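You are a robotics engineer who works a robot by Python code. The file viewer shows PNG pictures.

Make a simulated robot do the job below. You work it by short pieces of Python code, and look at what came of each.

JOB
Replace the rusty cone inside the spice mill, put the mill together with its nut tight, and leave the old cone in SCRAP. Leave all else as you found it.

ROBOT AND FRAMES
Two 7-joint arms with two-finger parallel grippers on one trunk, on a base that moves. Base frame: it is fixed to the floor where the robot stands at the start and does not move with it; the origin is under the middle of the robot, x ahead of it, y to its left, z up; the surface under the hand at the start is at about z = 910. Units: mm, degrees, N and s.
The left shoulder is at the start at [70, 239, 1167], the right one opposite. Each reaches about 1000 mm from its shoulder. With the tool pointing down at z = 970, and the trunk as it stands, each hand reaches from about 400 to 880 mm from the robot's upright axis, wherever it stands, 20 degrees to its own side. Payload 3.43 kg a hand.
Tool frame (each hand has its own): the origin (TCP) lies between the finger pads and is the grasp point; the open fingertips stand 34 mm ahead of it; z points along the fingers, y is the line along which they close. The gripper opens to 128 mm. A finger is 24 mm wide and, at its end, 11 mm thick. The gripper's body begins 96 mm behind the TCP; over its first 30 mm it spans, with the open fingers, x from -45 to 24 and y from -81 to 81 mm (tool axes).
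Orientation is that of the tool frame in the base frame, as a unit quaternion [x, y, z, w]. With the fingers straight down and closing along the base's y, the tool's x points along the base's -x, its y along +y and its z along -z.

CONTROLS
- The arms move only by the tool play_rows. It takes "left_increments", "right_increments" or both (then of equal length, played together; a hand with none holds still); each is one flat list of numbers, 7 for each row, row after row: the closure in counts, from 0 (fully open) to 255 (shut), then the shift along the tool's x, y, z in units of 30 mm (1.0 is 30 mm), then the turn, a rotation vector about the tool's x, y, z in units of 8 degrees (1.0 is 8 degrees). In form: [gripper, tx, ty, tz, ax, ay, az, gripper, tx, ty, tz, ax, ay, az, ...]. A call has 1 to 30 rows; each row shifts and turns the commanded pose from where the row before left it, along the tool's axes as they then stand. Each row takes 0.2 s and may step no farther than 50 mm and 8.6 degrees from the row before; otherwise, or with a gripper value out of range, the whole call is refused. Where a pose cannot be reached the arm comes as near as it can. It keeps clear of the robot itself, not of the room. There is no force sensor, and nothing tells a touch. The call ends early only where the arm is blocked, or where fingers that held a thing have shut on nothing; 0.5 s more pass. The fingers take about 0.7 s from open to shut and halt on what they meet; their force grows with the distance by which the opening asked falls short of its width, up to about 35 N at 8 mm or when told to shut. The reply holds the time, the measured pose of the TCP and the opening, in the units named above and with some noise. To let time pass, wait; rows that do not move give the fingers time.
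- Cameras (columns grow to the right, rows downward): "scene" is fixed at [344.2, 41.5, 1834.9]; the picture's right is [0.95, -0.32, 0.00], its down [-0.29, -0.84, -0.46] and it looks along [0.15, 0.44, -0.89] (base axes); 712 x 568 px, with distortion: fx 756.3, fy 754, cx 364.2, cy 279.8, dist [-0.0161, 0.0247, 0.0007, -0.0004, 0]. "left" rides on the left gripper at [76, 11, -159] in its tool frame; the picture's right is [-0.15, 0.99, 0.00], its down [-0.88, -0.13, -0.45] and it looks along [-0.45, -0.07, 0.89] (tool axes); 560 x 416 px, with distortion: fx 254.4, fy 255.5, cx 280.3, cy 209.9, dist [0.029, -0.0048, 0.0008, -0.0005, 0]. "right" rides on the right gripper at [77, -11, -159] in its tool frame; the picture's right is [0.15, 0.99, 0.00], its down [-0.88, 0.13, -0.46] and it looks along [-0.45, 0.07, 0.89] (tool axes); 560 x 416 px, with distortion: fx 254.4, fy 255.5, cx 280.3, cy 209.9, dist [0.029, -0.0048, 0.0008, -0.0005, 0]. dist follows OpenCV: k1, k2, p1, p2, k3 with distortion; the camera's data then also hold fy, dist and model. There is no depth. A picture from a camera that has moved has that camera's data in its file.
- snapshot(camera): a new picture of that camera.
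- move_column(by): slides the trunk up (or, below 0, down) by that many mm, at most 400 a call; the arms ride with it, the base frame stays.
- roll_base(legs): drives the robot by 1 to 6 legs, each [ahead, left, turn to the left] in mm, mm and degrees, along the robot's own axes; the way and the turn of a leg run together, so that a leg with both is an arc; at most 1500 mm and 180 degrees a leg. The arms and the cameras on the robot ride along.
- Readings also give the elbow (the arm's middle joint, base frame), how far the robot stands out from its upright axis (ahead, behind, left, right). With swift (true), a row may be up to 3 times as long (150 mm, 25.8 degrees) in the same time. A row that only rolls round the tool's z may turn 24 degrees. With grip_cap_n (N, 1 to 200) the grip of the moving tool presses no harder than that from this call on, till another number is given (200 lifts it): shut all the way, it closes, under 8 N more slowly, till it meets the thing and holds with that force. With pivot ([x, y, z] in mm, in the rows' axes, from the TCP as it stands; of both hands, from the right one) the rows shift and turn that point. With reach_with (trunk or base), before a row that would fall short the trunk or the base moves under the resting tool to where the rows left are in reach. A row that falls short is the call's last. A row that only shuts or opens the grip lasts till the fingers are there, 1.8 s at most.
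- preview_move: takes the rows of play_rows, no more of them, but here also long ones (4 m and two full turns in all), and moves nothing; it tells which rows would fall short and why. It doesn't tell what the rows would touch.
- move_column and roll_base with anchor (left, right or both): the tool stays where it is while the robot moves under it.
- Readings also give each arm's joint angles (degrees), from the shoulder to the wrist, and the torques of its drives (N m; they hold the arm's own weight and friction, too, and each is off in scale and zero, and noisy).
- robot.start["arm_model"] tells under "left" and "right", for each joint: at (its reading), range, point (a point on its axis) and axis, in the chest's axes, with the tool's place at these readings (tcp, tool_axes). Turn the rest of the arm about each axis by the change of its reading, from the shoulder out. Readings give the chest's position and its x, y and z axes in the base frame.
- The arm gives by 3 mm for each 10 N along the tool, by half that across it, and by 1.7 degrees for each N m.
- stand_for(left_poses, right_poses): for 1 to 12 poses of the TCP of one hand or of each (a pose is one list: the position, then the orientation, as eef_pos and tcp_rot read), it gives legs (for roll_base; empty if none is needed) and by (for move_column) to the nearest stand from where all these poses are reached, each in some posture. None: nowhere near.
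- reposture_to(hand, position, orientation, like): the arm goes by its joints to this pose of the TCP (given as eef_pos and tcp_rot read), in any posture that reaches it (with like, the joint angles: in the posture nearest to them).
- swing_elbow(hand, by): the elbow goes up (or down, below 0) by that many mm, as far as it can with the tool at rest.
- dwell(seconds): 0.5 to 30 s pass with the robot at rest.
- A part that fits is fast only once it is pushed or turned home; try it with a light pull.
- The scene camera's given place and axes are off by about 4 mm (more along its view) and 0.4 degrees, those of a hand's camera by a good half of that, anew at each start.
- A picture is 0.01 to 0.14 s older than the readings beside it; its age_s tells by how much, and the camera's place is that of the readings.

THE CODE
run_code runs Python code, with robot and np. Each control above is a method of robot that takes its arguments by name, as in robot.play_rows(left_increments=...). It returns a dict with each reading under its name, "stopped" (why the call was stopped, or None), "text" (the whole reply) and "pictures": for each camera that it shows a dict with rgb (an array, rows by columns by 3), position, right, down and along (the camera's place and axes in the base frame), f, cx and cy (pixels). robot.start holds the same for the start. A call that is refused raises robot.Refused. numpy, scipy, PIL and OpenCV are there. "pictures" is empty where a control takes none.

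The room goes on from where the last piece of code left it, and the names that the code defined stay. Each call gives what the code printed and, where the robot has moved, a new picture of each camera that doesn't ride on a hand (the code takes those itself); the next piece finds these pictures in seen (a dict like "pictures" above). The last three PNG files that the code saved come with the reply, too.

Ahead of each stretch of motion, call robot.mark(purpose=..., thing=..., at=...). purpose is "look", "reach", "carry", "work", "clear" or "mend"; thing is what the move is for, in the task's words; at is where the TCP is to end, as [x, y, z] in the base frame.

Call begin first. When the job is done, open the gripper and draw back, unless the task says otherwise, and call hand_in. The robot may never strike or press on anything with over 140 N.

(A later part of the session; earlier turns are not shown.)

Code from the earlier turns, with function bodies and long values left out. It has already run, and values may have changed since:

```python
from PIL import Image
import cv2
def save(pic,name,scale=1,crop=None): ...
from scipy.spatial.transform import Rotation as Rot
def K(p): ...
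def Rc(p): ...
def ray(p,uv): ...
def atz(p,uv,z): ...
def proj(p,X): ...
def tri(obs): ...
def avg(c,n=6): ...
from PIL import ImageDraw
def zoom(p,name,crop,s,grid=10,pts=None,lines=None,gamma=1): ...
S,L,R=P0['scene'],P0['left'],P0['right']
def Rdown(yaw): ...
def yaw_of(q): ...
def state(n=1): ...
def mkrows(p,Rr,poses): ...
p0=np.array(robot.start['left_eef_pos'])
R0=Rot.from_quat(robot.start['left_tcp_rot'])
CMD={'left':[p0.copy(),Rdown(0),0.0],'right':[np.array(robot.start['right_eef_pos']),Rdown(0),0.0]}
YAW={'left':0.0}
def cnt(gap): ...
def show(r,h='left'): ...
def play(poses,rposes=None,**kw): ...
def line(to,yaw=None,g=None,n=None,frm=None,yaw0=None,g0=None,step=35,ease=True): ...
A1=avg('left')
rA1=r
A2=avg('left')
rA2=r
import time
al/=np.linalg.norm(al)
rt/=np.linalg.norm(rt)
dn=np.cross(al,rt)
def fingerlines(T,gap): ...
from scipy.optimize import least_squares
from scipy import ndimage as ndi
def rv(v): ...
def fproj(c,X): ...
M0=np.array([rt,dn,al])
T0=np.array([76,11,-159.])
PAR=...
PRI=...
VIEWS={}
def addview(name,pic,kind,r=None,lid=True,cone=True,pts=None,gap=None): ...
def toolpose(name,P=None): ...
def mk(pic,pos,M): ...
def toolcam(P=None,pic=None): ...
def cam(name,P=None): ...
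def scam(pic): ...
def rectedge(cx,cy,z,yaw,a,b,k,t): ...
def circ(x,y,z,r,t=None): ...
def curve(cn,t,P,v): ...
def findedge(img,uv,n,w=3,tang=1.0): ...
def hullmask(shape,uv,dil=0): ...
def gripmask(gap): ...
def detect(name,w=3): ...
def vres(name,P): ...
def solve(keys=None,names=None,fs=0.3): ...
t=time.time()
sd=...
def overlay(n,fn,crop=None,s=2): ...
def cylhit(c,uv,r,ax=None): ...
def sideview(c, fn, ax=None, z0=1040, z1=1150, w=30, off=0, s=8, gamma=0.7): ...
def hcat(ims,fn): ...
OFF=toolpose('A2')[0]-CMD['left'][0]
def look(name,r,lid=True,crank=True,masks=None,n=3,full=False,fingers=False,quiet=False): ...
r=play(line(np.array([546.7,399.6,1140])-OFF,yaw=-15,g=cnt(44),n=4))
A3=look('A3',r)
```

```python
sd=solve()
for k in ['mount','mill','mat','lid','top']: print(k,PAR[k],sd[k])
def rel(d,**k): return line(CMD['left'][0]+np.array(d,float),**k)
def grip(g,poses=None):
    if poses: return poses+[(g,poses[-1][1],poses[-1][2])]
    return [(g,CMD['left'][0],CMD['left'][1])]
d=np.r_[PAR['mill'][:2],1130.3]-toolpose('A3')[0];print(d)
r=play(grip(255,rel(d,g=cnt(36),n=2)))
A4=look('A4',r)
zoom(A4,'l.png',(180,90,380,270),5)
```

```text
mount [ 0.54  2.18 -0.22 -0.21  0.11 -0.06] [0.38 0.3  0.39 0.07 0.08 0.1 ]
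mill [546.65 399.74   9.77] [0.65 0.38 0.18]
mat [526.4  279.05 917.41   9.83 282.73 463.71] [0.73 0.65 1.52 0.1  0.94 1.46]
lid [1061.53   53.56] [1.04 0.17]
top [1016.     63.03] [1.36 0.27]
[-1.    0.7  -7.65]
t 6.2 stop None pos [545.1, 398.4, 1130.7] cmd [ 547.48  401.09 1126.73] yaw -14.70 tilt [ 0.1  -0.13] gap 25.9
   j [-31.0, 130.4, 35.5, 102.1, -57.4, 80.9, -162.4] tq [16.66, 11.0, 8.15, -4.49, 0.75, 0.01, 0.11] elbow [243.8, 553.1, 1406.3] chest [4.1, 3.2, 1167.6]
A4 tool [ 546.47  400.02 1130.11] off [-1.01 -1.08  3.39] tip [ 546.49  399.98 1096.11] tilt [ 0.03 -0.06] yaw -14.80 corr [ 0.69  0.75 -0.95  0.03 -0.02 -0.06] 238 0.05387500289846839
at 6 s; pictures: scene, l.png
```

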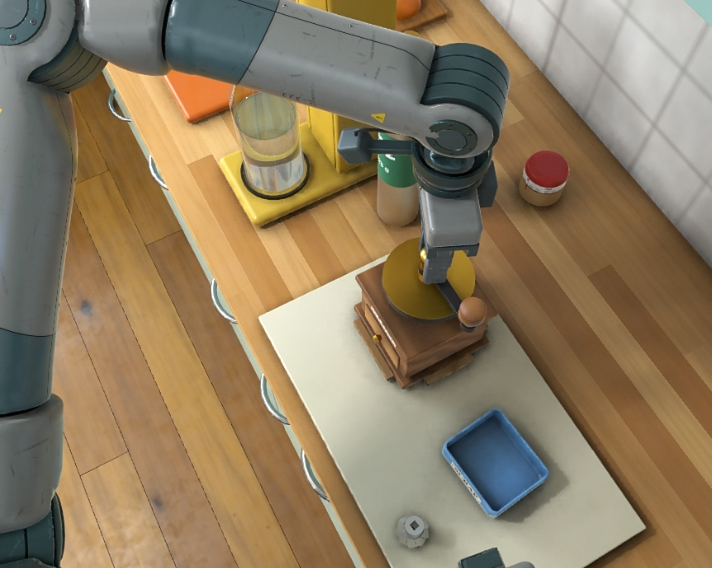

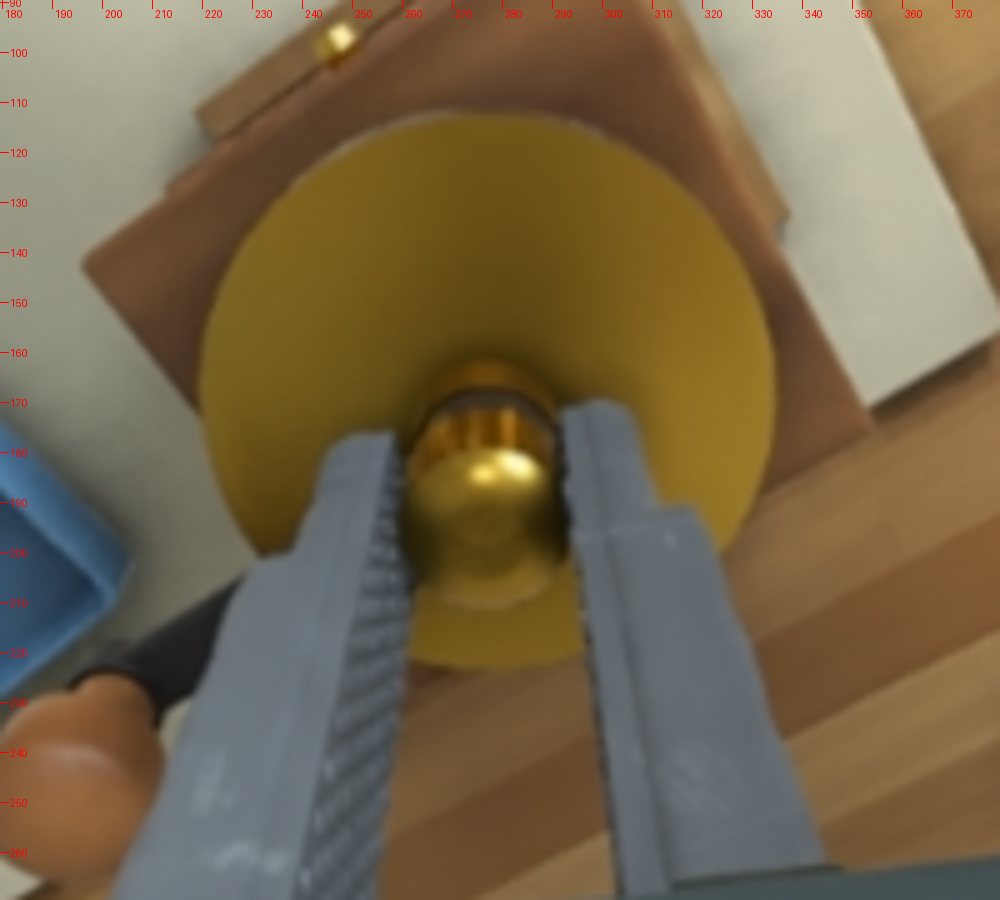

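```python
robot.mark(purpose='work',thing='nut',at=[546.6,399.8,1131])
def roll(to,stepdeg=20,g=None):
    y0=YAW['left'];n=int(np.ceil(abs(to-y0)/stepdeg)); return line(CMD['left'][0],yaw=to,n=n,ease=False,g=g,g0=g)
r=play(roll(45,12))
A5=look('A5',r)
zoom(A5,'l.png',(180,90,380,270),5)
```

```text
t 7.9 stop None pos [546.6, 399.8, 1131.9] cmd [ 547.48  401.09 1126.73] yaw 44.92 tilt [-0.11 -0.04] gap 25.9
   j [-26.5, 135.6, 25.8, 102.0, -51.9, 75.0, -107.3] tq [15.54, 11.45, 7.64, -4.8, 1.02, -0.75, 0.21] elbow [235.2, 529.8, 1438.2] chest [4.2, 2.2, 1166.6]
A5 tool [ 546.34  400.01 1130.48] off [-1.14 -1.08  3.75] tip [ 546.35  400.   1096.48] tilt [ 0.01 -0.03] yaw 44.83 corr [-0.28  0.17 -1.27 -0.01 -0.08 -0.08] 136 0.07463471958694023
at 8 s; pictures: scene, l.png
```

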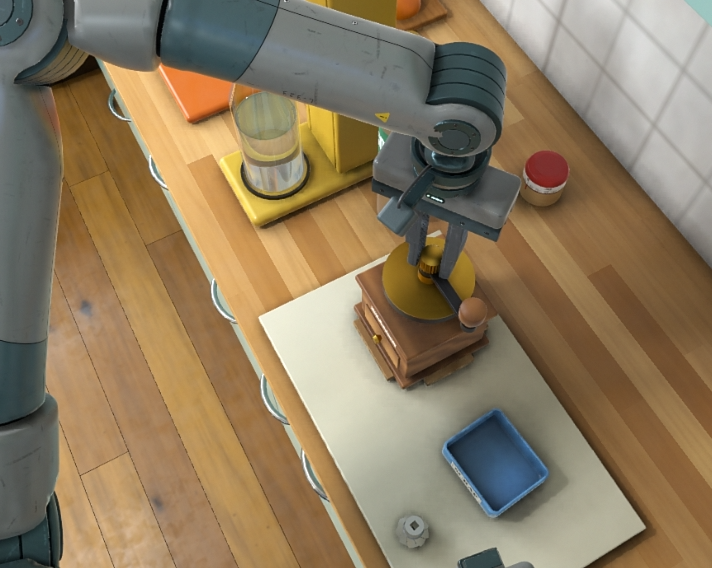

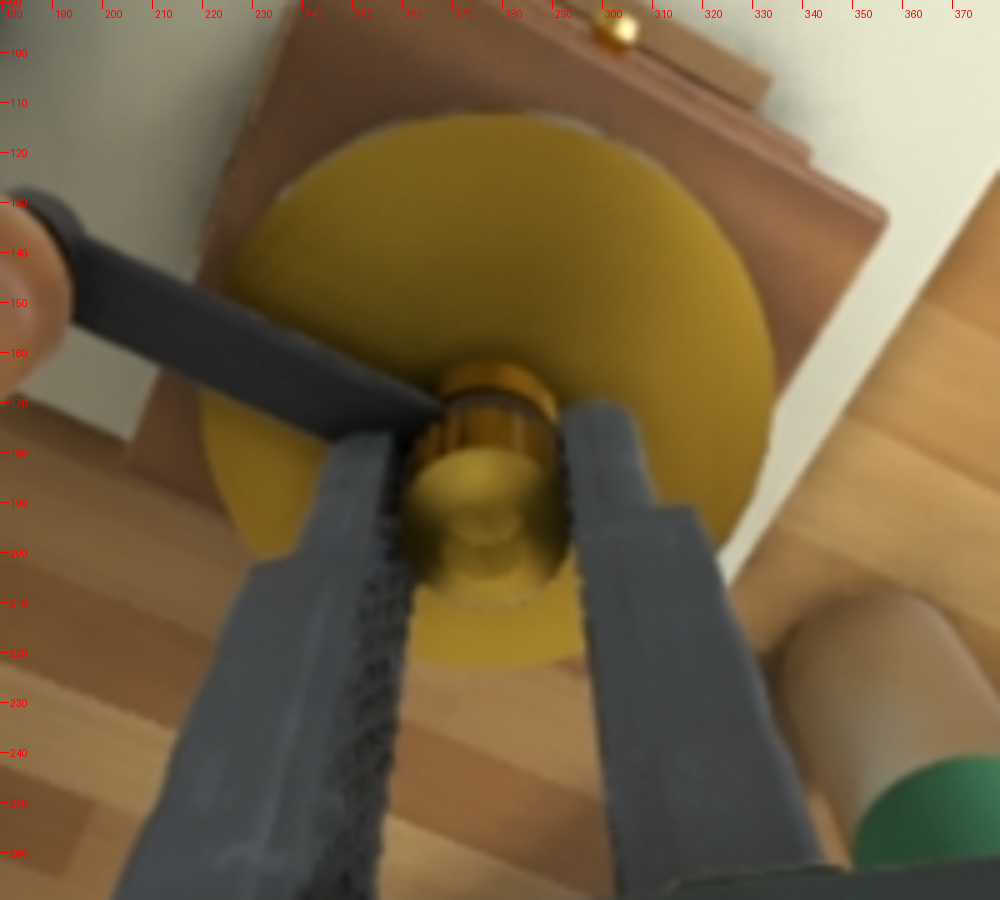

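```python
def screw(to,dz,stepdeg=20):
    y0=YAW['left'];n=int(np.ceil(abs(to-y0)/stepdeg)); return rel([0,0,dz],yaw=to,n=n,ease=False)
y0=YAW['left']
try:
    r=play(screw(180,1.3)); SCREWOK=True
except robot.Refused as e:
    print('refused',e); YAW['left']=y0; SCREWOK=False
    ps_=rel([0,0,1.0],yaw=y0+8,n=1)
    ps_+=line(ps_[-1][1],frm=ps_[-1][1],yaw=180,n=6,ease=False)
    r=play(ps_)
A6=look('A6',r)
zoom(A6,'l.png',(180,90,380,270),5)
print([l for l in r['text'].split('\n') if 'allow' in l])
```

```text
t 9.9 stop None pos [544.1, 400.7, 1130.4] cmd [ 547.48  401.09 1128.03] yaw 179.89 tilt [-0.23 -0.11] gap 25.9
   j [-26.2, 135.8, 25.4, 102.0, -51.4, 74.9, 27.5] tq [16.3, 11.14, 7.42, -7.11, -0.08, -1.57, 0.17] elbow [237.5, 529.2, 1438.2] chest [4.0, 1.7, 1166.3]
A6 tool [ 546.98  399.57 1130.09] off [-0.5  -1.53  2.07] tip [ 546.79  399.57 1096.09] tilt [-0.32  0.01] yaw 179.64 corr [ 1.94 -0.72 -1.08  0.1   0.1  -0.21] 223 0.12057177777021244
["left joints allow a turn about the tool's z of: [210.0, -150.0]"]
at 10 s; pictures: scene, l.png
```

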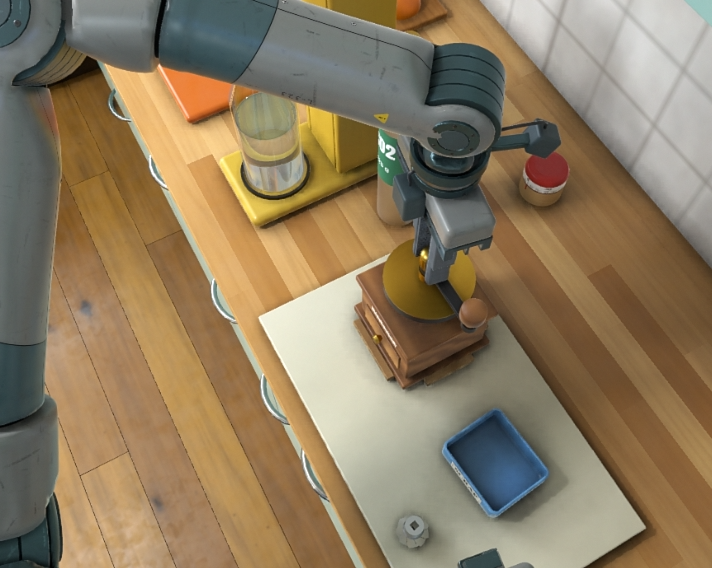

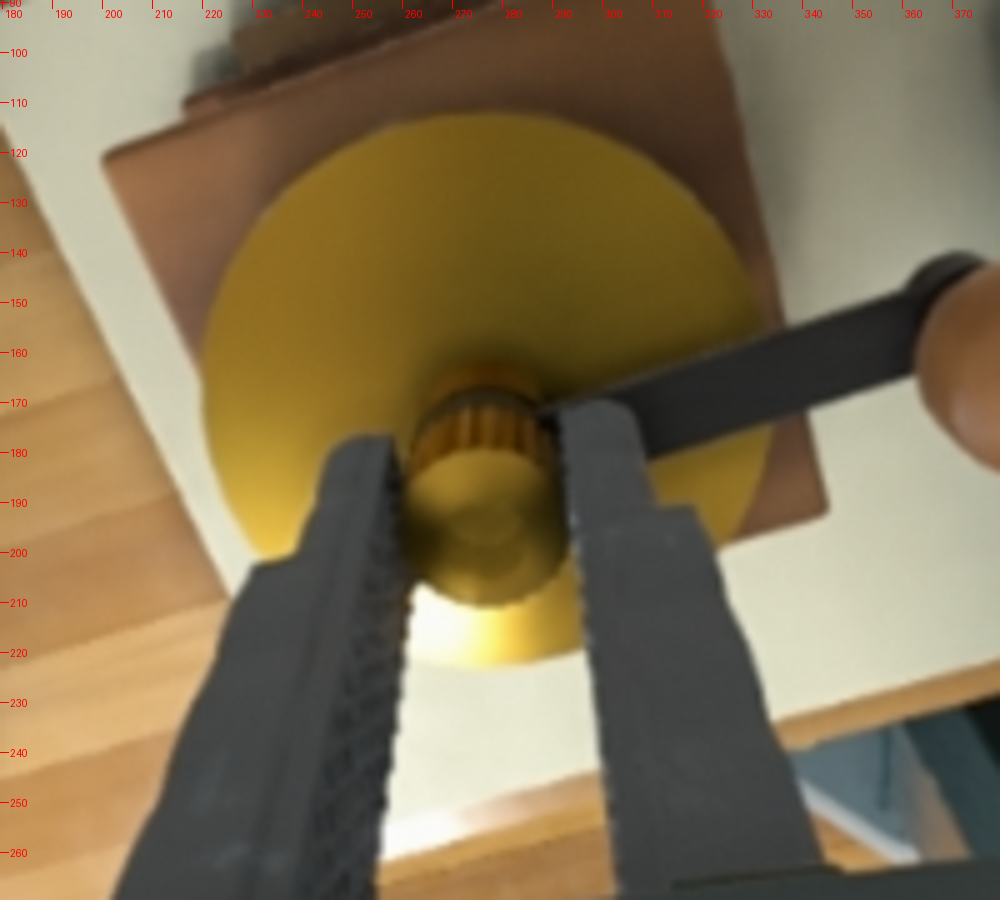

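```python
S1=avg('scene',4)
def report(names=None):
    for k in ['mount','scene','mill','mat','lid','top','fing']: print(k,PAR[k],sd[k])
    for n in names or VIEWS:
        e=vres(n,PAR)
        if VIEWS[n]['kind']=='left':
            p,Rm=toolpose(n);print(n,p,'off',p-VIEWS[n]['cmd'],'tilt',np.degrees(Rm[:2,2]),'%.1f'%yaw_of(Rot.from_matrix(Rm).as_quat()),'corr',PAR[n],'%.3f'%np.median(np.abs(e)))
sd=solve();report()
hcat([sideview(c,None,off=12.5,w=25) for c in [cam('S0'),scam(S1),cam('A4'),cam('A6')]],'s.png')
overlay('A6','r.png',(60,0,560,280),2)
def diff(a,b,fn,crop,s):
    A=a['rgb'].astype(float);B=b['rgb'].astype(float);x0,y0,x1,y1=crop
    B=B*np.median(A[y0:y1,x0:x1]/(B[y0:y1,x0:x1]+1e-3),axis=(0,1))
    zoom({'rgb':np.clip(128+2*(B-A),0,255).astype(np.uint8)},fn,crop,s)
diff(S,S1,'l.png',(345,225,505,395),6)
```

```text
mount [ 0.92  2.4  -0.12 -0.17  0.05 -0.01] [0.3  0.22 0.38 0.04 0.05 0.09]
scene [ 0.13  3.16 -5.73 -0.13 -0.11 -0.15] [1.49 1.65 1.61 0.1  0.09 0.1 ]
mill [545.78 399.65   9.87] [0.31 0.25 0.13]
mat [525.71 279.45 920.18   9.84 281.2  461.45] [0.38 0.45 1.14 0.1  0.71 1.15]
lid [1063.38   53.27] [0.77 0.13]
top [1018.11   62.67] [0.98 0.19]
fing [11.13 11.78] [0.38 0.25]
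L0 [ 317.78  415.77 1246.07] off [0.78 0.47 0.97] tilt [ 0.   -0.09] 0.0 corr [ 0.2   0.13  0.35  0.02 -0.03  0.04] 0.076
A1 [ 458.79  400.3  1231.69] off [-1.21 -3.7   3.69] tilt [-0.1   0.11] 0.1 corr [-0.08  0.02 -0.64  0.   -0.01  0.02] 0.073
A2 [ 540.7   397.18 1190.95] off [-2.3  -0.82  5.95] tilt [-0.22  0.17] 0.1 corr [-0.54 -0.31  0.91 -0.09  0.01  0.06] 0.072
A3 [ 547.32  398.81 1138.59] off [-1.16 -1.59  4.22] tilt [-0.07  0.02] -14.7 corr [ 0.03 -0.21  0.74  0.09  0.06  0.08] 0.066
A4 [ 546.14  399.77 1130.79] off [-1.34 -1.33  4.06] tilt [ 0.   -0.05] -14.7 corr [ 0.35  0.5  -0.28  0.04  0.01 -0.  ] 0.055
A5 [ 545.96  400.24 1131.09] off [-1.52 -0.86  4.36] tilt [-0.04 -0.02] 44.9 corr [-0.66  0.4  -0.66 -0.01 -0.03 -0.02] 0.059
A6 [ 545.61  399.64 1130.85] off [-1.87 -1.46  2.82] tilt [-0.28 -0.06] 179.7 corr [ 0.57 -0.65 -0.33  0.03  0.07 -0.14] 0.097
at 10 s; pictures: s.png, r.png, l.png
```

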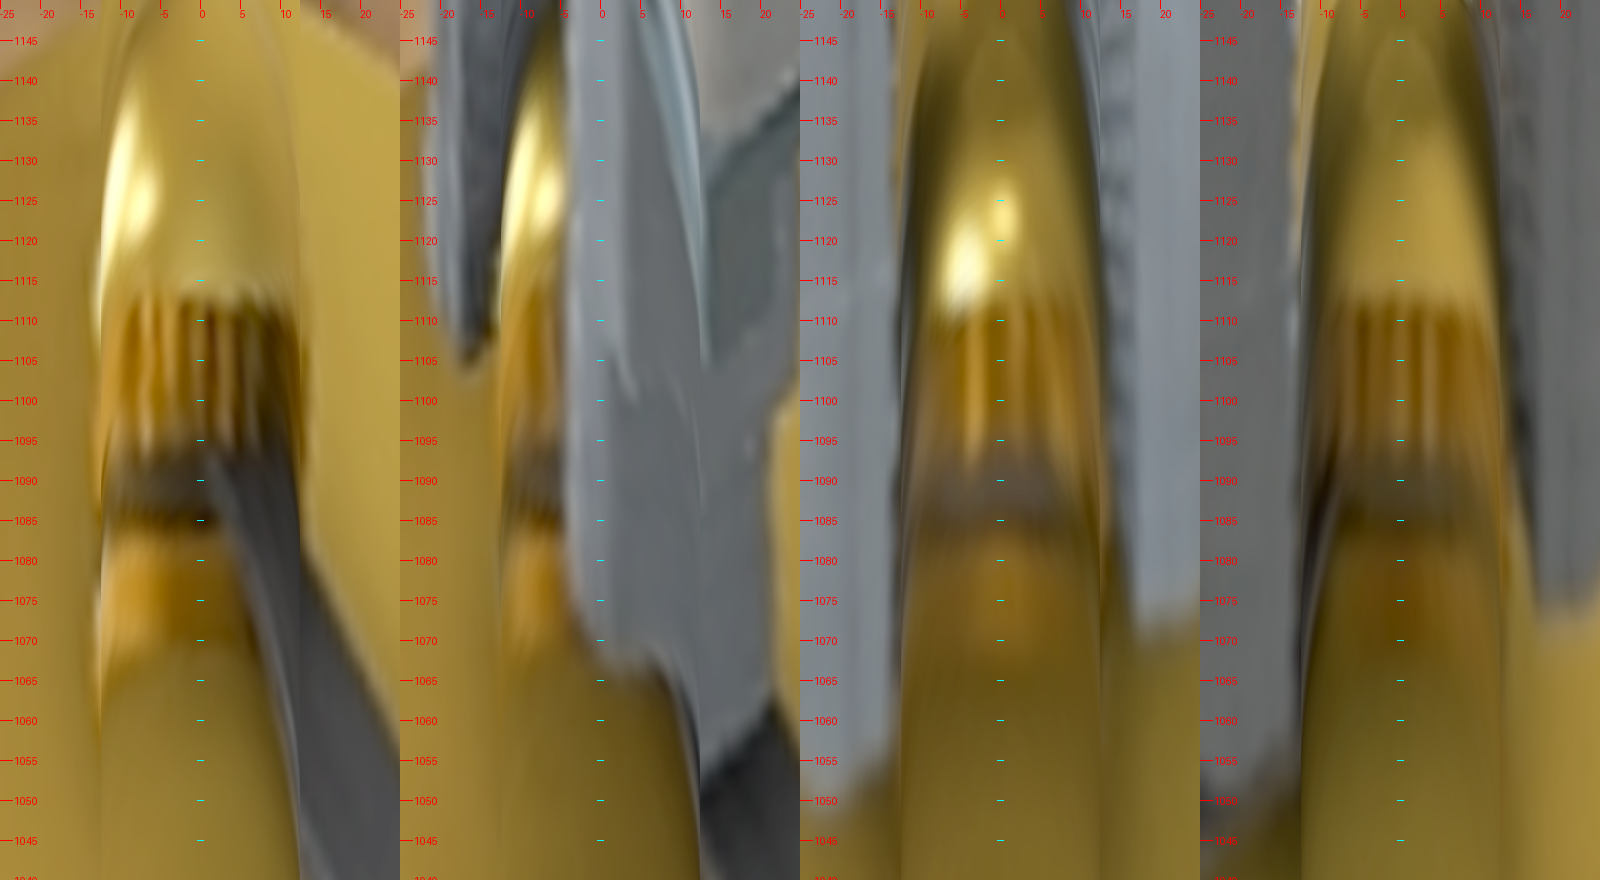

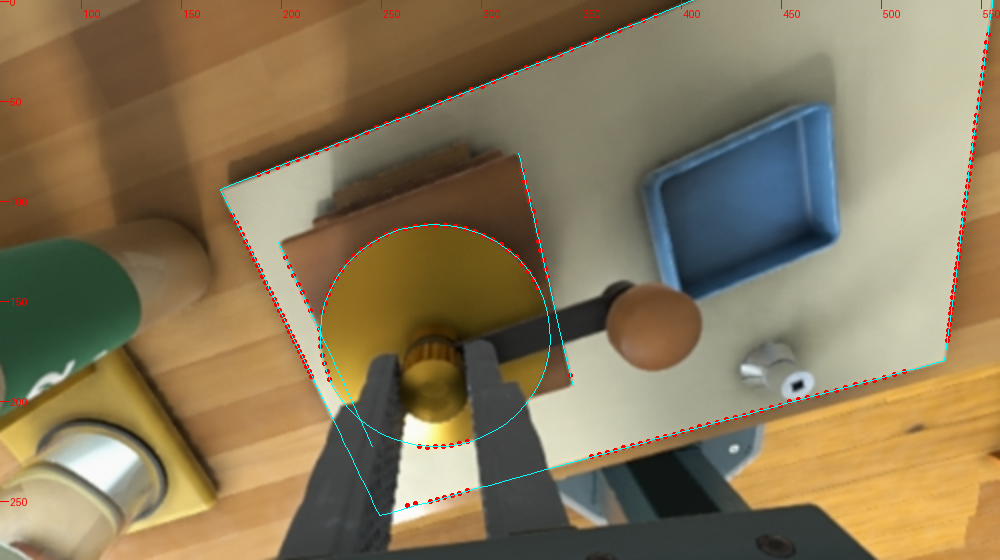

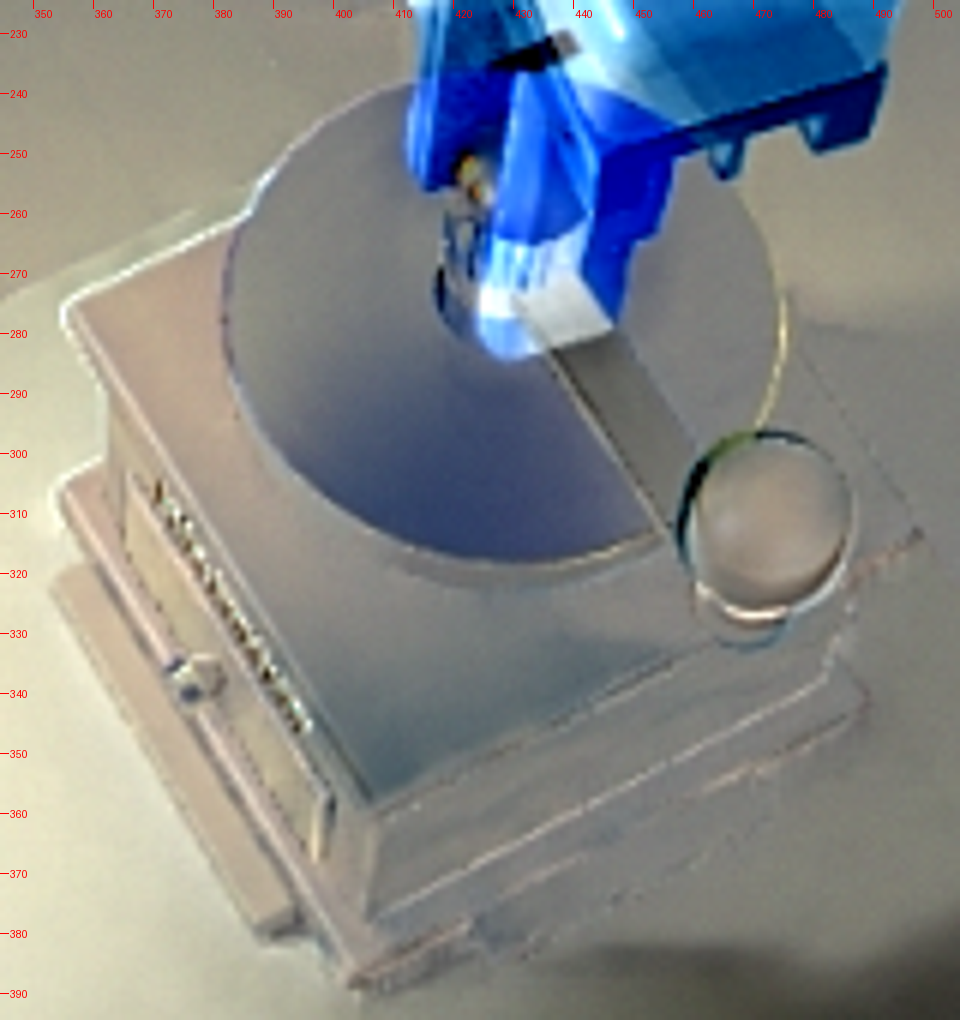

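```python
def newmill(key,names,src='mill'):
    PAR[key]=PAR[src].copy();PRI[key]=(PAR[src].copy(),np.array([2,2,1.]))
    for n in names: VIEWS[n]['mill']=key
addview('S1',S1,'scene');VIEWS['S1']['masks']=[[(410,200),(410,260),(425,286),(448,282),(497,250),(497,200)]]
newmill('m5',['A5']);newmill('m6',['A6','S1'])
for w,fs in [(3,.6),(2,.3)]:
    for n in VIEWS: detect(n,w)
    sd=solve(fs=fs)
report();print(PAR['m5'],PAR['m6'])
```

```text
mount [ 0.94  2.42 -0.12 -0.16  0.06 -0.02] [0.31 0.23 0.38 0.04 0.05 0.09]
scene [ 0.03  4.68 -5.1  -0.22 -0.1  -0.14] [1.33 1.53 1.57 0.09 0.08 0.1 ]
mill [545.59 399.83   9.85] [0.32 0.26 0.15]
mat [525.63 279.55 920.06   9.85 281.36 461.47] [0.37 0.44 1.13 0.1  0.7  1.15]
lid [1063.41   53.27] [0.78 0.13]
top [1018.43   62.6 ] [0.98 0.2 ]
fing [11.06 11.76] [0.39 0.25]
L0 [ 317.78  415.83 1246.02] off [0.78 0.53 0.92] tilt [ 0.   -0.09] 0.0 corr [ 0.2   0.2   0.3   0.03 -0.03  0.04] 0.080
A1 [ 458.76  400.44 1231.62] off [-1.24 -3.56  3.62] tilt [-0.1   0.11] 0.1 corr [-0.11  0.16 -0.7   0.   -0.    0.03] 0.077
A2 [ 540.63  397.34 1190.86] off [-2.37 -0.66  5.86] tilt [-0.22  0.17] 0.1 corr [-0.61 -0.16  0.81 -0.09  0.01  0.06] 0.069
A3 [ 547.25  398.93 1138.5 ] off [-1.24 -1.46  4.13] tilt [-0.07  0.02] -14.6 corr [-0.04 -0.09  0.65  0.09  0.06  0.08] 0.061
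A4 [ 546.08  399.89 1130.71] off [-1.4  -1.21  3.98] tilt [ 0.   -0.05] -14.7 corr [ 0.29  0.62 -0.36  0.04  0.01 -0.  ] 0.054
A5 [ 546.25  400.08 1131.28] off [-1.23 -1.01  4.55] tilt [-0.09  0.02] 44.9 corr [-0.37  0.24 -0.47  0.04  0.03 -0.02] 0.050
A6 [ 545.56  399.21 1131.03] off [-1.93 -1.89  3.  ] tilt [-0.3   0.01] 179.7 corr [ 0.52 -1.08 -0.15  0.1   0.08 -0.15] 0.078
[546.03 399.52   9.96] [545.75 399.28   9.97]
at 10 s; pictures: none, as the robot has not moved
```

```python
LASTM='m6'
def look(name,r,lid=True,crank=True,masks=None,n=3,smask=None):
    global LASTM
    pic=avg('left',n); addview(name,pic,'left',r,lid=lid); v=VIEWS[name]; v['crank']=crank
    if masks: v['masks']=masks
    key='m'+name; newmill(key,[name],LASTM); PRI[key]=(PRI[key][0],np.array([.7,.7,.4]))
    for w,fs in [(4,1),(2,.3)]:
        detect(name,w); solve([name,key],[name],fs)
    LASTM=key
    p,Rm=toolpose(name);e=vres(name,PAR)
    print(name,'tool',p,'off',p-v['cmd'],'tip',p+34*Rm[:,2],'tilt',np.degrees(Rm[:2,2]),'yaw %.2f'%yaw_of(Rot.from_matrix(Rm).as_quat()),'corr',PAR[name],len(e),'%.3f'%np.median(np.abs(e)) if len(e) else None,'mill',PAR[key])
    return pic
def fitcircle(c,x0,free=(0,1,2),t=None,w=2,mask=None,thr=6,ret=False,it=3):
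    # horizontal circle (x,y,z,r) in the frame of camera c
    x=np.array(x0,float);img=c['rgb'].astype(float);t=np.arange(120)/120 if t is None else np.array(t);free=list(free)
    for k in range(it):
        uv=fproj(c,circ(*x,t));d=fproj(c,circ(*x,t+1e-3))-uv;d/=np.linalg.norm(d,axis=1)[:,None];nn=np.c_[-d[:,1],d[:,0]]
        q,g,ok=findedge(img,uv,nn,w if k==0 else min(w,1.5));ok&=g>thr
        if mask is not None: ii=np.round(uv).astype(int);ok&=~mask[ii[:,1].clip(0,mask.shape[0]-1),ii[:,0].clip(0,mask.shape[1]-1)]
        def f(y):
            xx=x.copy();xx[free]=y;return ((fproj(c,circ(*xx,t[ok]))-q[ok])*nn[ok]).sum(1)
        s=least_squares(f,x[free],loss='cauchy',f_scale=.25 if k else .6);x[free]=s.x
    return (x,q[ok]) if ret else (x,int(ok.sum()),round(float(np.median(np.abs(s.fun))),3))
r=play(screw(318,0.6))
A7=look('A7',r)
for n in ['A4','A5','A6','A7']: print(n,fitcircle(toolcam(pic=VIEWS[n]['pic']),[0,0,67.5,53.27],mask=gripmask(26)))
zoom(A7,'l.png',(180,90,380,270),5)
print([l for l in r['text'].split('\n') if 'allow' in l])
S2=avg('scene',4)
hcat([sideview(c,None,off=12.5,w=25,ax=PAR[m][:2]) for c,m in [(cam('S0'),'mill'),(scam(S2),LASTM),(cam('A4'),'mill'),(cam('A7'),LASTM)]],'s.png')
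```

```text
t 11.9 stop None pos [546.3, 398.0, 1131.4] cmd [ 547.48  401.09 1128.63] yaw -42.09 tilt [ 0.13 -0.3 ] gap 25.9
   j [-24.3, 139.1, 20.2, 102.0, -47.8, 71.0, 162.3] tq [15.96, 10.0, 4.68, -7.06, -0.56, 0.15, 0.16] elbow [230.0, 509.3, 1456.3] chest [4.9, -0.1, 1167.3]
A7 tool [ 546.54  399.24 1131.83] off [-0.94 -1.85  3.21] tip [ 546.62  399.11 1097.84] tilt [ 0.14 -0.23] yaw -42.27 corr [-0.09  0.56  0.33 -0.03 -0.01 -0.21] 219 0.082 mill [546.17 399.08   9.57]
A4 (array([ 0.42, -0.21, 67.49, 53.27]), 81, 0.131)
A5 (array([ 0.53, -0.32, 67.57, 53.27]), 71, 0.188)
A6 (array([ 0.4 , -0.23, 68.38, 53.27]), 74, 0.106)
A7 (array([ 0.45, -0.28, 68.59, 53.27]), 81, 0.106)
["left joints allow a turn about the tool's z of: [350.0, -10.0]"]
at 12 s; pictures: scene, l.png, s.png
```

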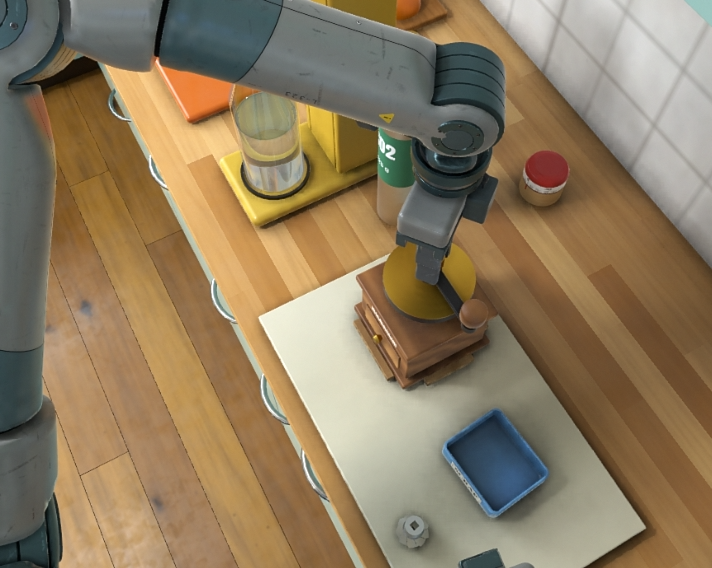

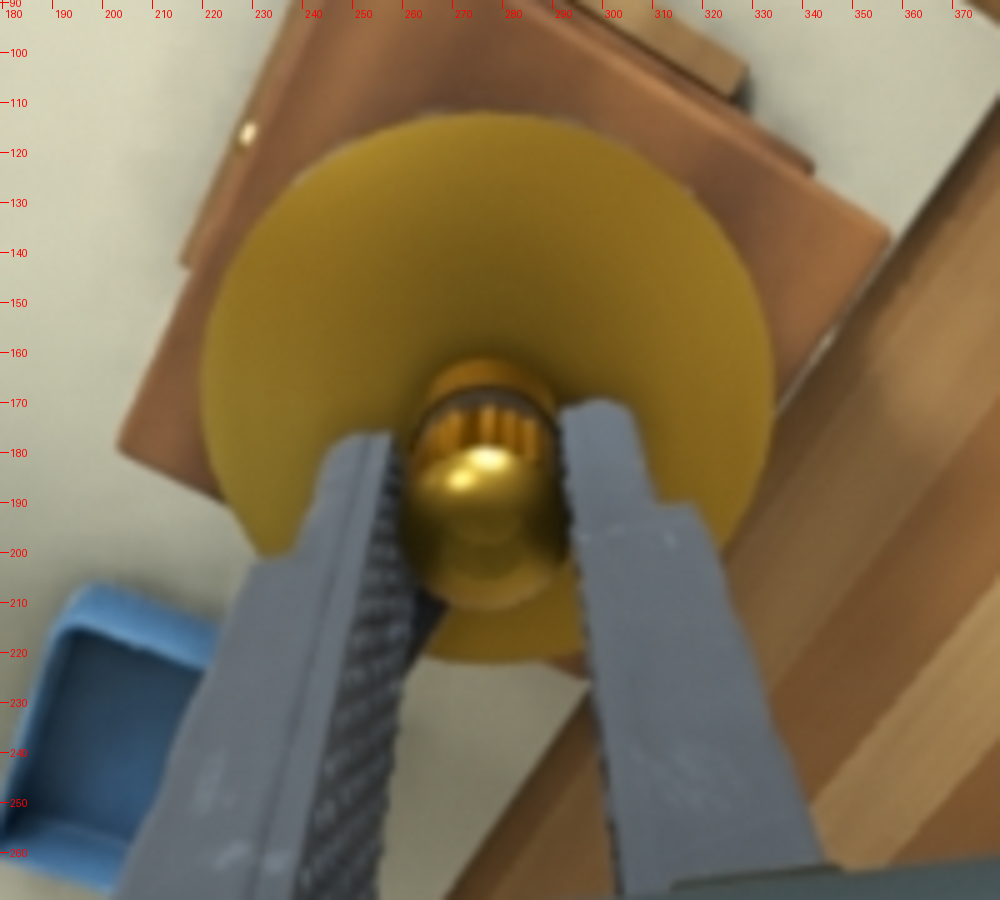

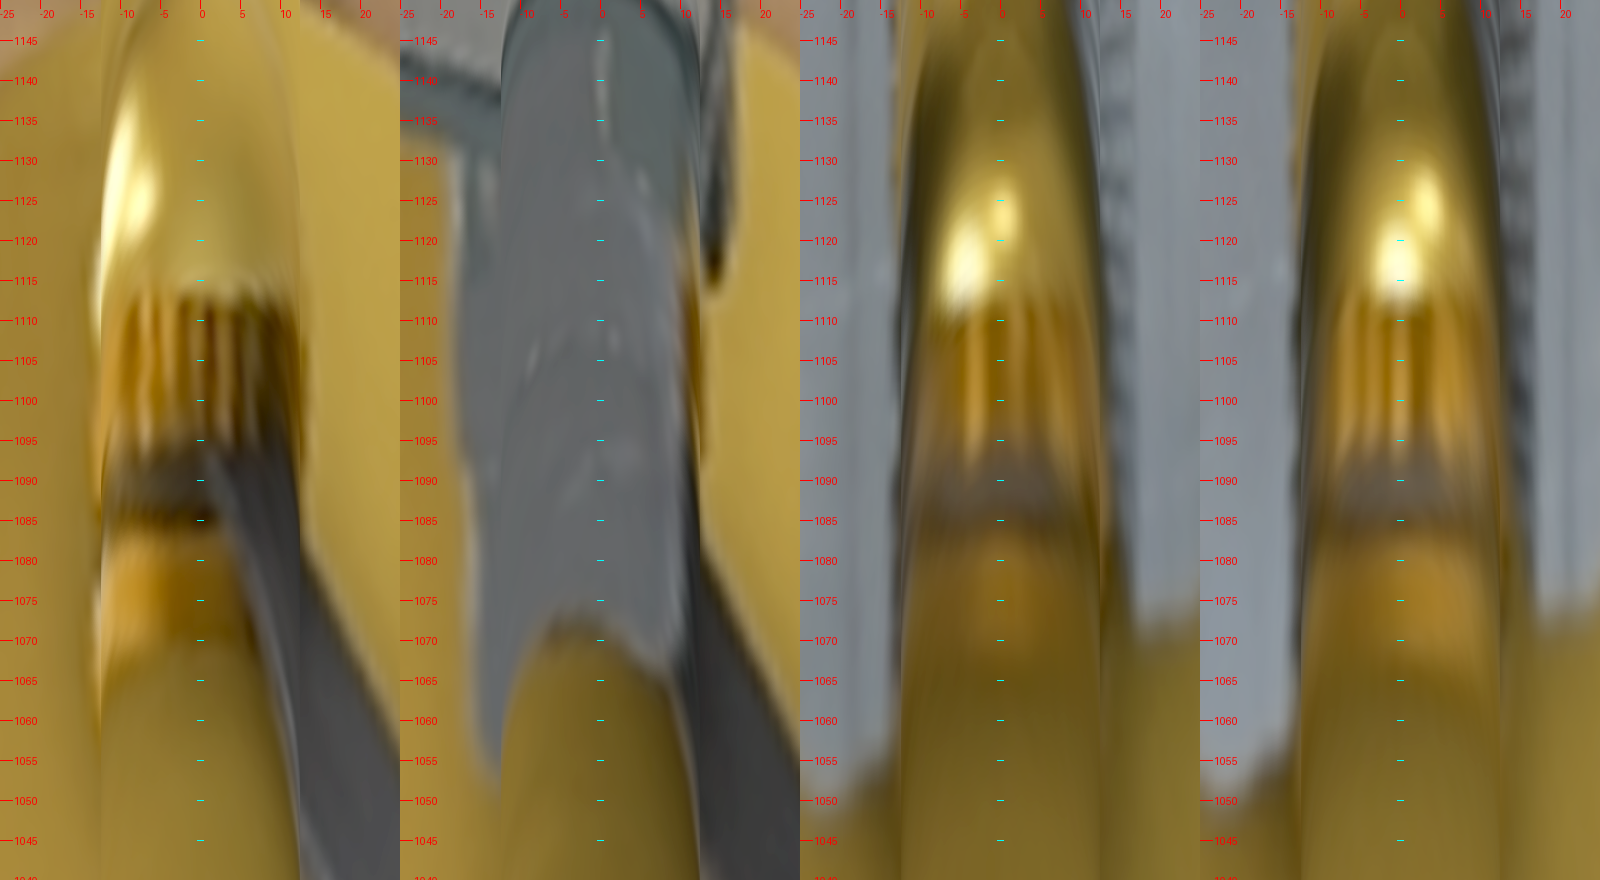

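```python
r=play(rel([0,0,3],n=2))
A8=look('A8',r)
print(fitcircle(toolcam(pic=A8),[0,0,69,53.27],mask=gripmask(26)))
S3=avg('scene',4);diff(S2,S3,'l.png',(345,225,505,395),5)
```

```text
t 12.4 stop None pos [546.3, 398.1, 1131.4] cmd [ 547.48  401.09 1131.63] yaw -42.09 tilt [ 0.13 -0.3 ] gap 25.9
   j [-24.2, 139.1, 20.2, 102.0, -47.7, 71.0, 162.4] tq [18.8, 10.0, 6.06, -8.64, -0.63, 0.32, 0.09] elbow [230.0, 509.3, 1456.3] chest [3.7, 0.0, 1167.7]
A8 tool [ 546.74  399.2  1131.95] off [-0.74 -1.89  0.33] tip [ 546.82  399.07 1097.95] tilt [ 0.12 -0.22] yaw -41.97 corr [ 0.12  0.41  0.38 -0.01  0.    0.03] 223 0.065 mill [546.36 399.02   9.36]
(array([ 0.48, -0.29, 68.6 , 53.27]), 80, 0.112)
at 12 s; pictures: scene, l.png
```

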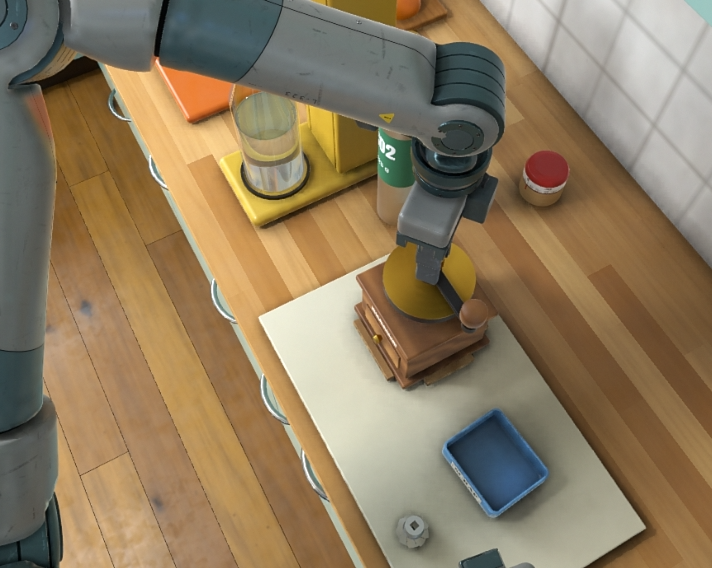

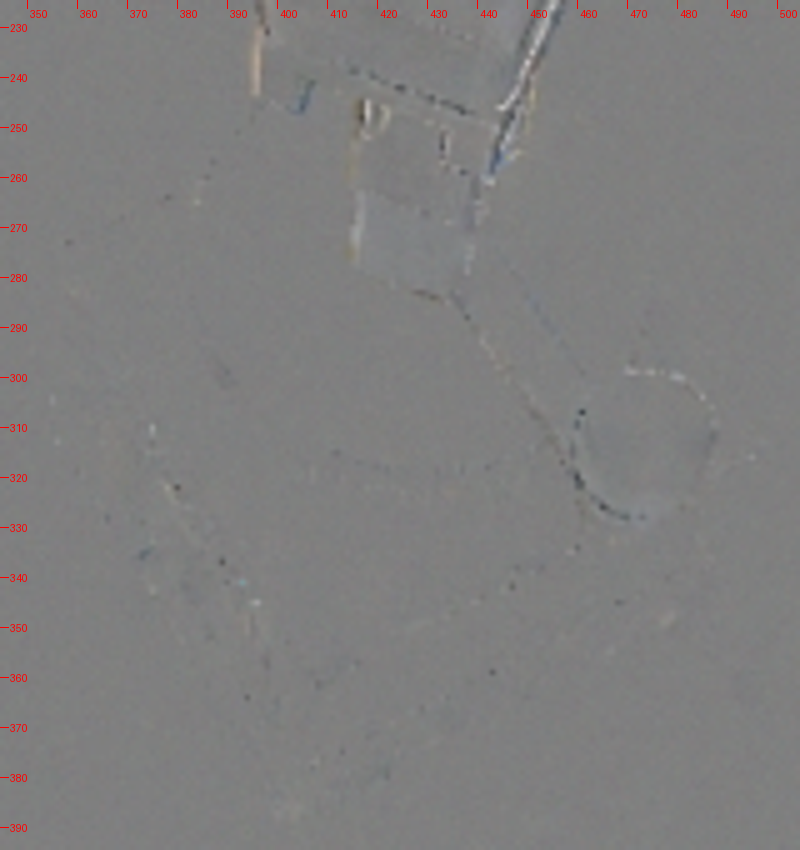

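```python
TURNED=333
ps_=rel([0,0,-2.5],n=1)
ps_=grip(cnt(40),ps_)
ps_+=line(ps_[-1][1]+[0,0,-1.2],frm=ps_[-1][1],yaw=-10,n=14,ease=False,g=cnt(40),g0=cnt(40))
r=play(ps_)
A9=look('A9',r)
print(fitcircle(toolcam(pic=A9),[0,0,69,53.27],mask=gripmask(40),w=4))
```

```text
t 16.4 stop None pos [547.3, 400.3, 1129.9] cmd [ 547.48  401.09 1127.93] yaw -9.87 tilt [-0.14 -0.33] gap 40.1
   j [-50.4, 121.2, 66.8, 101.8, -68.4, 97.1, -149.7] tq [17.54, 9.02, 8.99, -4.14, 0.05, 0.08, 0.09] elbow [266.2, 586.7, 1316.1] chest [4.6, 0.9, 1167.3]
A9 tool [ 547.37  399.92 1130.58] off [-0.11 -1.17  2.65] tip [ 547.25  399.78 1096.58] tilt [-0.2  -0.23] yaw -9.70 corr [-0.   -0.84 -0.2   0.01  0.    0.24] 237 0.078 mill [546.24 399.76   9.52]
(array([ 0.92, -0.  , 66.97, 53.27]), 80, 0.124)
at 16 s; pictures: scene
```

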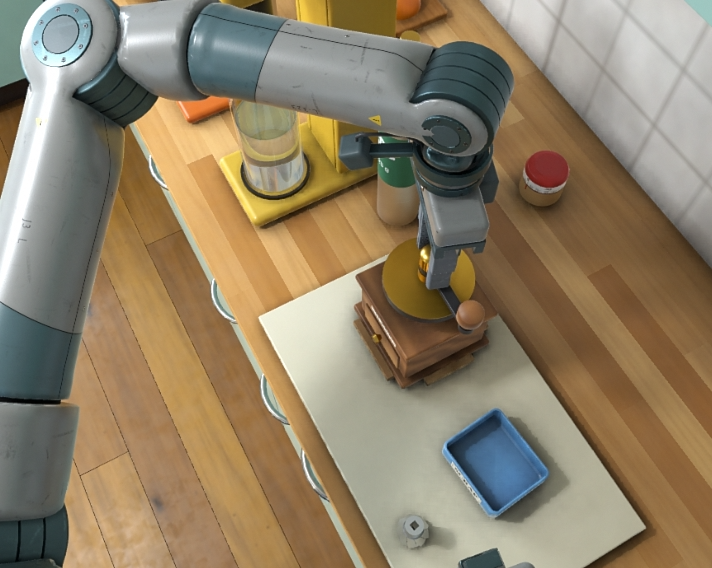

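```python
ps_=grip(255,rel([-0.7,-0.1,1.8],n=1))
ps_+=line(ps_[-1][1]+[0,0,2.0],frm=ps_[-1][1],yaw=312,n=15,ease=False,g=255,g0=255)
r=play(ps_);TURNED+=322
A10=look('A10',r)
print(fitcircle(toolcam(pic=A10),[0,0,70,53.27],mask=gripmask(26),w=4))
zoom(A10,'l.png',(180,90,380,270),5)
```

```text
t 20.6 stop None pos [547.4, 398.2, 1131.5] cmd [ 546.78  400.99 1131.73] yaw -48.01 tilt [ 0.06 -0.15] gap 25.5
   j [-22.8, 142.0, 16.1, 102.2, -44.6, 68.3, 153.8] tq [19.15, 10.36, 5.78, -7.79, -0.23, 0.93, 0.15] elbow [233.1, 496.7, 1475.1] chest [5.5, 1.2, 1167.7]
A10 tool [ 547.41  399.62 1132.1 ] off [ 0.63 -1.37  0.37] tip [ 547.44  399.53 1098.1 ] tilt [ 0.05 -0.15] yaw -48.19 corr [-0.45  0.68  0.33 -0.03  0.01 -0.21] 190 0.069 mill [546.68 399.83   9.57]
(array([ 0.81, -0.3 , 68.69, 53.27]), 81, 0.095)
at 21 s; pictures: scene, l.png
```

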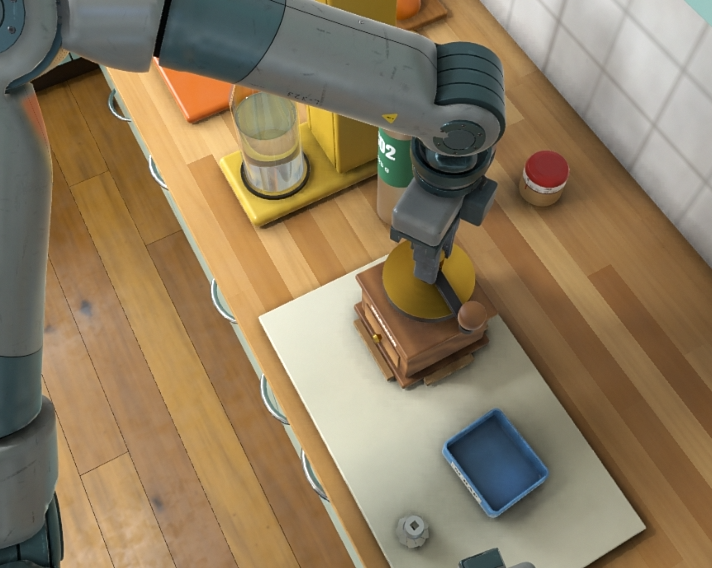

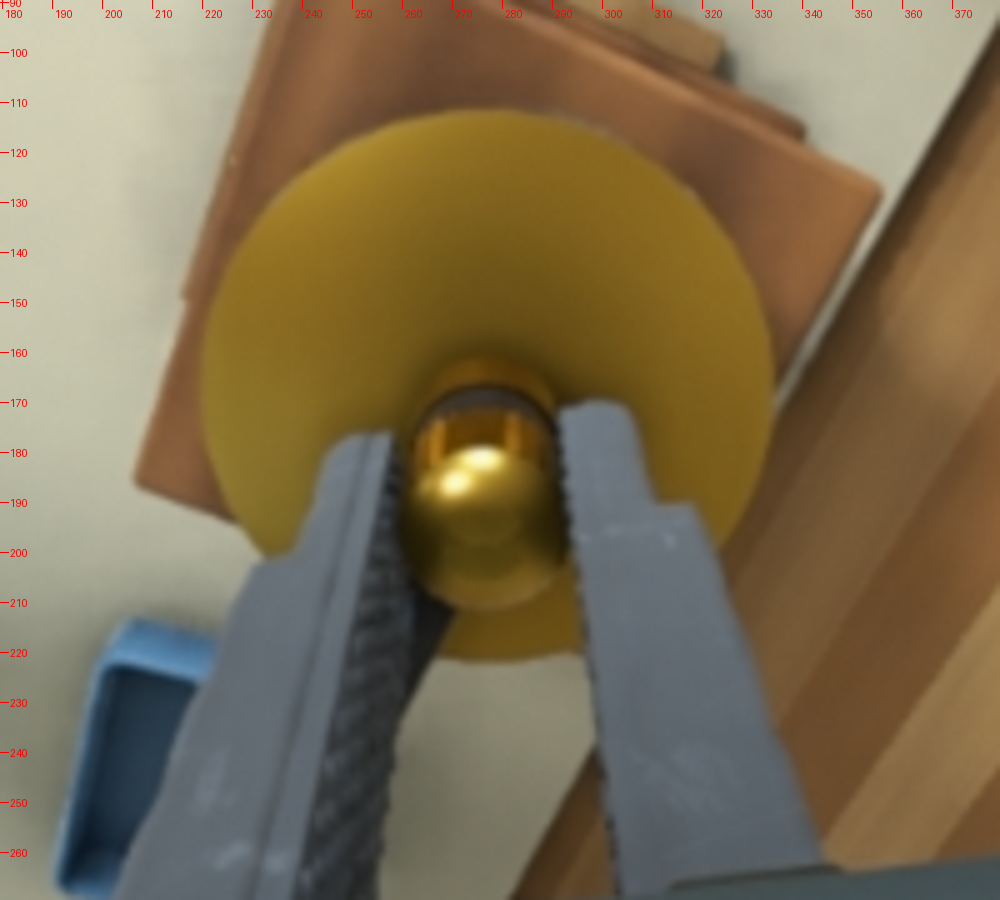

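```python
S3=avg('scene',3)
r=play(rel([0,0,4],n=2))
A11=look('A11',r)
print(fitcircle(toolcam(pic=A11),[0.8,-.3,70,53.27],mask=gripmask(26),w=4))
S4=avg('scene',3);diff(S3,S4,'l.png',(345,225,505,395),5)
```

```text
t 21.6 stop None pos [544.6, 398.5, 1132.2] cmd [ 546.78  400.99 1135.73] yaw -47.90 tilt [-0.21  0.09] gap 25.5
   j [-23.7, 139.9, 19.7, 102.1, -47.3, 71.2, 156.5] tq [21.81, 12.16, 10.3, -10.44, 0.02, 0.18, 0.07] elbow [232.1, 506.5, 1460.2] chest [5.9, 1.9, 1167.1]
A11 tool [ 546.02  399.93 1133.15] off [-0.76 -1.06 -2.58] tip [ 545.91  400.02 1099.15] tilt [-0.2   0.16] yaw -47.76 corr [ 0.24  0.19  0.54 -0.03  0.05  0.1 ] 201 0.107 mill [545.23 399.98   9.59]
(array([ 0.35, -0.29, 68.41, 53.27]), 81, 0.084)
at 22 s; pictures: scene, l.png
```

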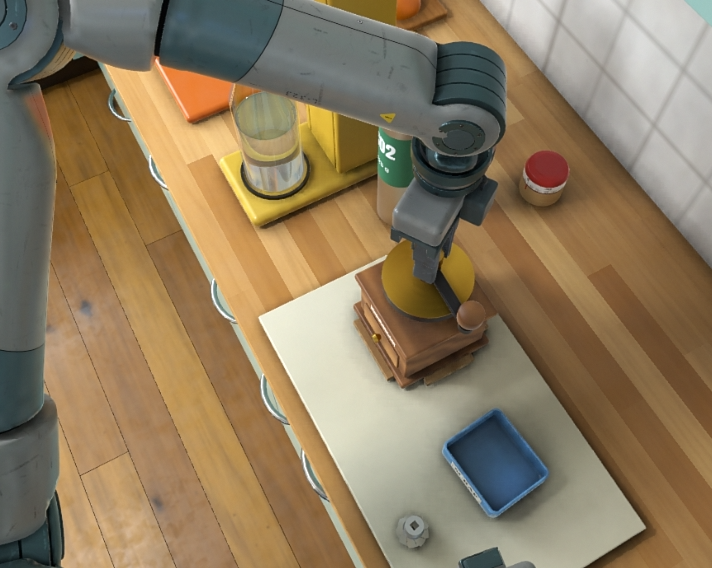

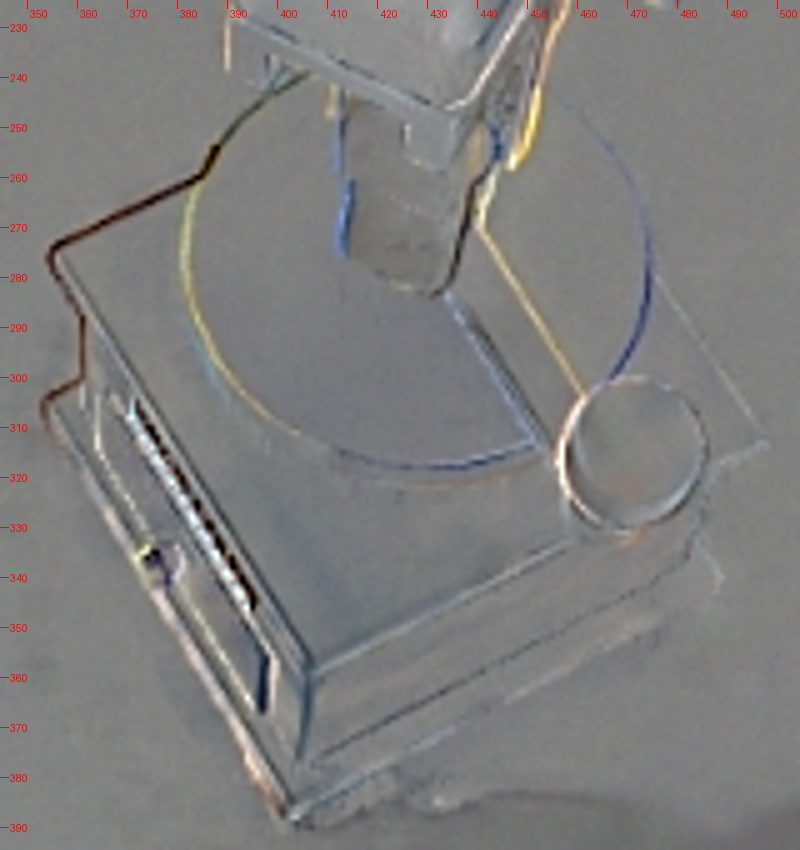

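```python
ps_=line([546.6,400.9,1130.5],n=2)
ps_=grip(cnt(40),ps_)
ps_+=line(ps_[-1][1],frm=ps_[-1][1],yaw=-8,n=14,ease=False,g=cnt(40),g0=cnt(40))
ps_=grip(255,ps_)
r=play(ps_)
A12=look('A12',r)
print(fitcircle(toolcam(pic=A12),[0,0,70,53.27],mask=gripmask(26),w=4))
zg=toolpose('A12')[0][2]
ps_=line([546.6,400.9,zg+1.1+1.0],yaw=316,n=15,ease=False,g=255,g0=255)
r=play(ps_);TURNED+=324
A13=look('A13',r)
print(fitcircle(toolcam(pic=A13),[0,0,71,53.27],mask=gripmask(26),w=4))
zoom(A13,'l.png',(180,90,380,270),5)
hcat([sideview(cam(n),None,off=12.5,w=20,ax=PAR[VIEWS[n].get('mill','mill')][:2]) for n in ['A4','A7','A10','A12','A13']],'s.png')
```

```text
t 26.1 stop None pos [545.4, 399.9, 1133.5] cmd [ 546.6  400.9 1130.5] yaw -8.02 tilt [-0.02 -0.23] gap 25.3
   j [-49.5, 121.1, 66.1, 102.2, -68.3, 97.0, -147.7] tq [17.94, 9.15, 8.31, -3.43, 0.32, 0.07, 0.19] elbow [264.2, 594.4, 1318.2] chest [5.7, 1.2, 1166.5]
A12 tool [ 544.94  400.22 1132.84] off [-1.66 -0.68  2.34] tip [ 545.    400.18 1098.84] tilt [ 0.1  -0.08] yaw -8.06 corr [-0.25 -0.09 -0.64  0.07 -0.02 -0.01] 237 0.059 mill [545.42 399.91   9.63]
(array([-0.39, -0.14, 69.46, 53.27]), 81, 0.131)
t 29.8 stop None pos [546.5, 399.7, 1133.7] cmd [ 546.6   400.9  1134.94] yaw -44.31 tilt [ 0.06 -0.15] gap 25.3
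   j [-22.2, 143.1, 14.9, 102.0, -43.1, 67.8, 156.3] tq [20.48, 11.4, 7.85, -8.93, 0.29, -0.03, 0.17] elbow [231.1, 489.2, 1479.1] chest [4.5, 2.5, 1165.2]
A13 tool [ 545.95  400.11 1133.93] off [-0.65 -0.79 -1.01] tip [ 546.    399.98 1099.94] tilt [ 0.08 -0.21] yaw -44.32 corr [-0.44  0.19  0.51 -0.08  0.03 -0.03] 207 0.064 mill [546.23 399.38   9.65]
(array([-0.47, -0.22, 70.55, 53.27]), 78, 0.125)
at 30 s; pictures: scene, l.png, s.png
```

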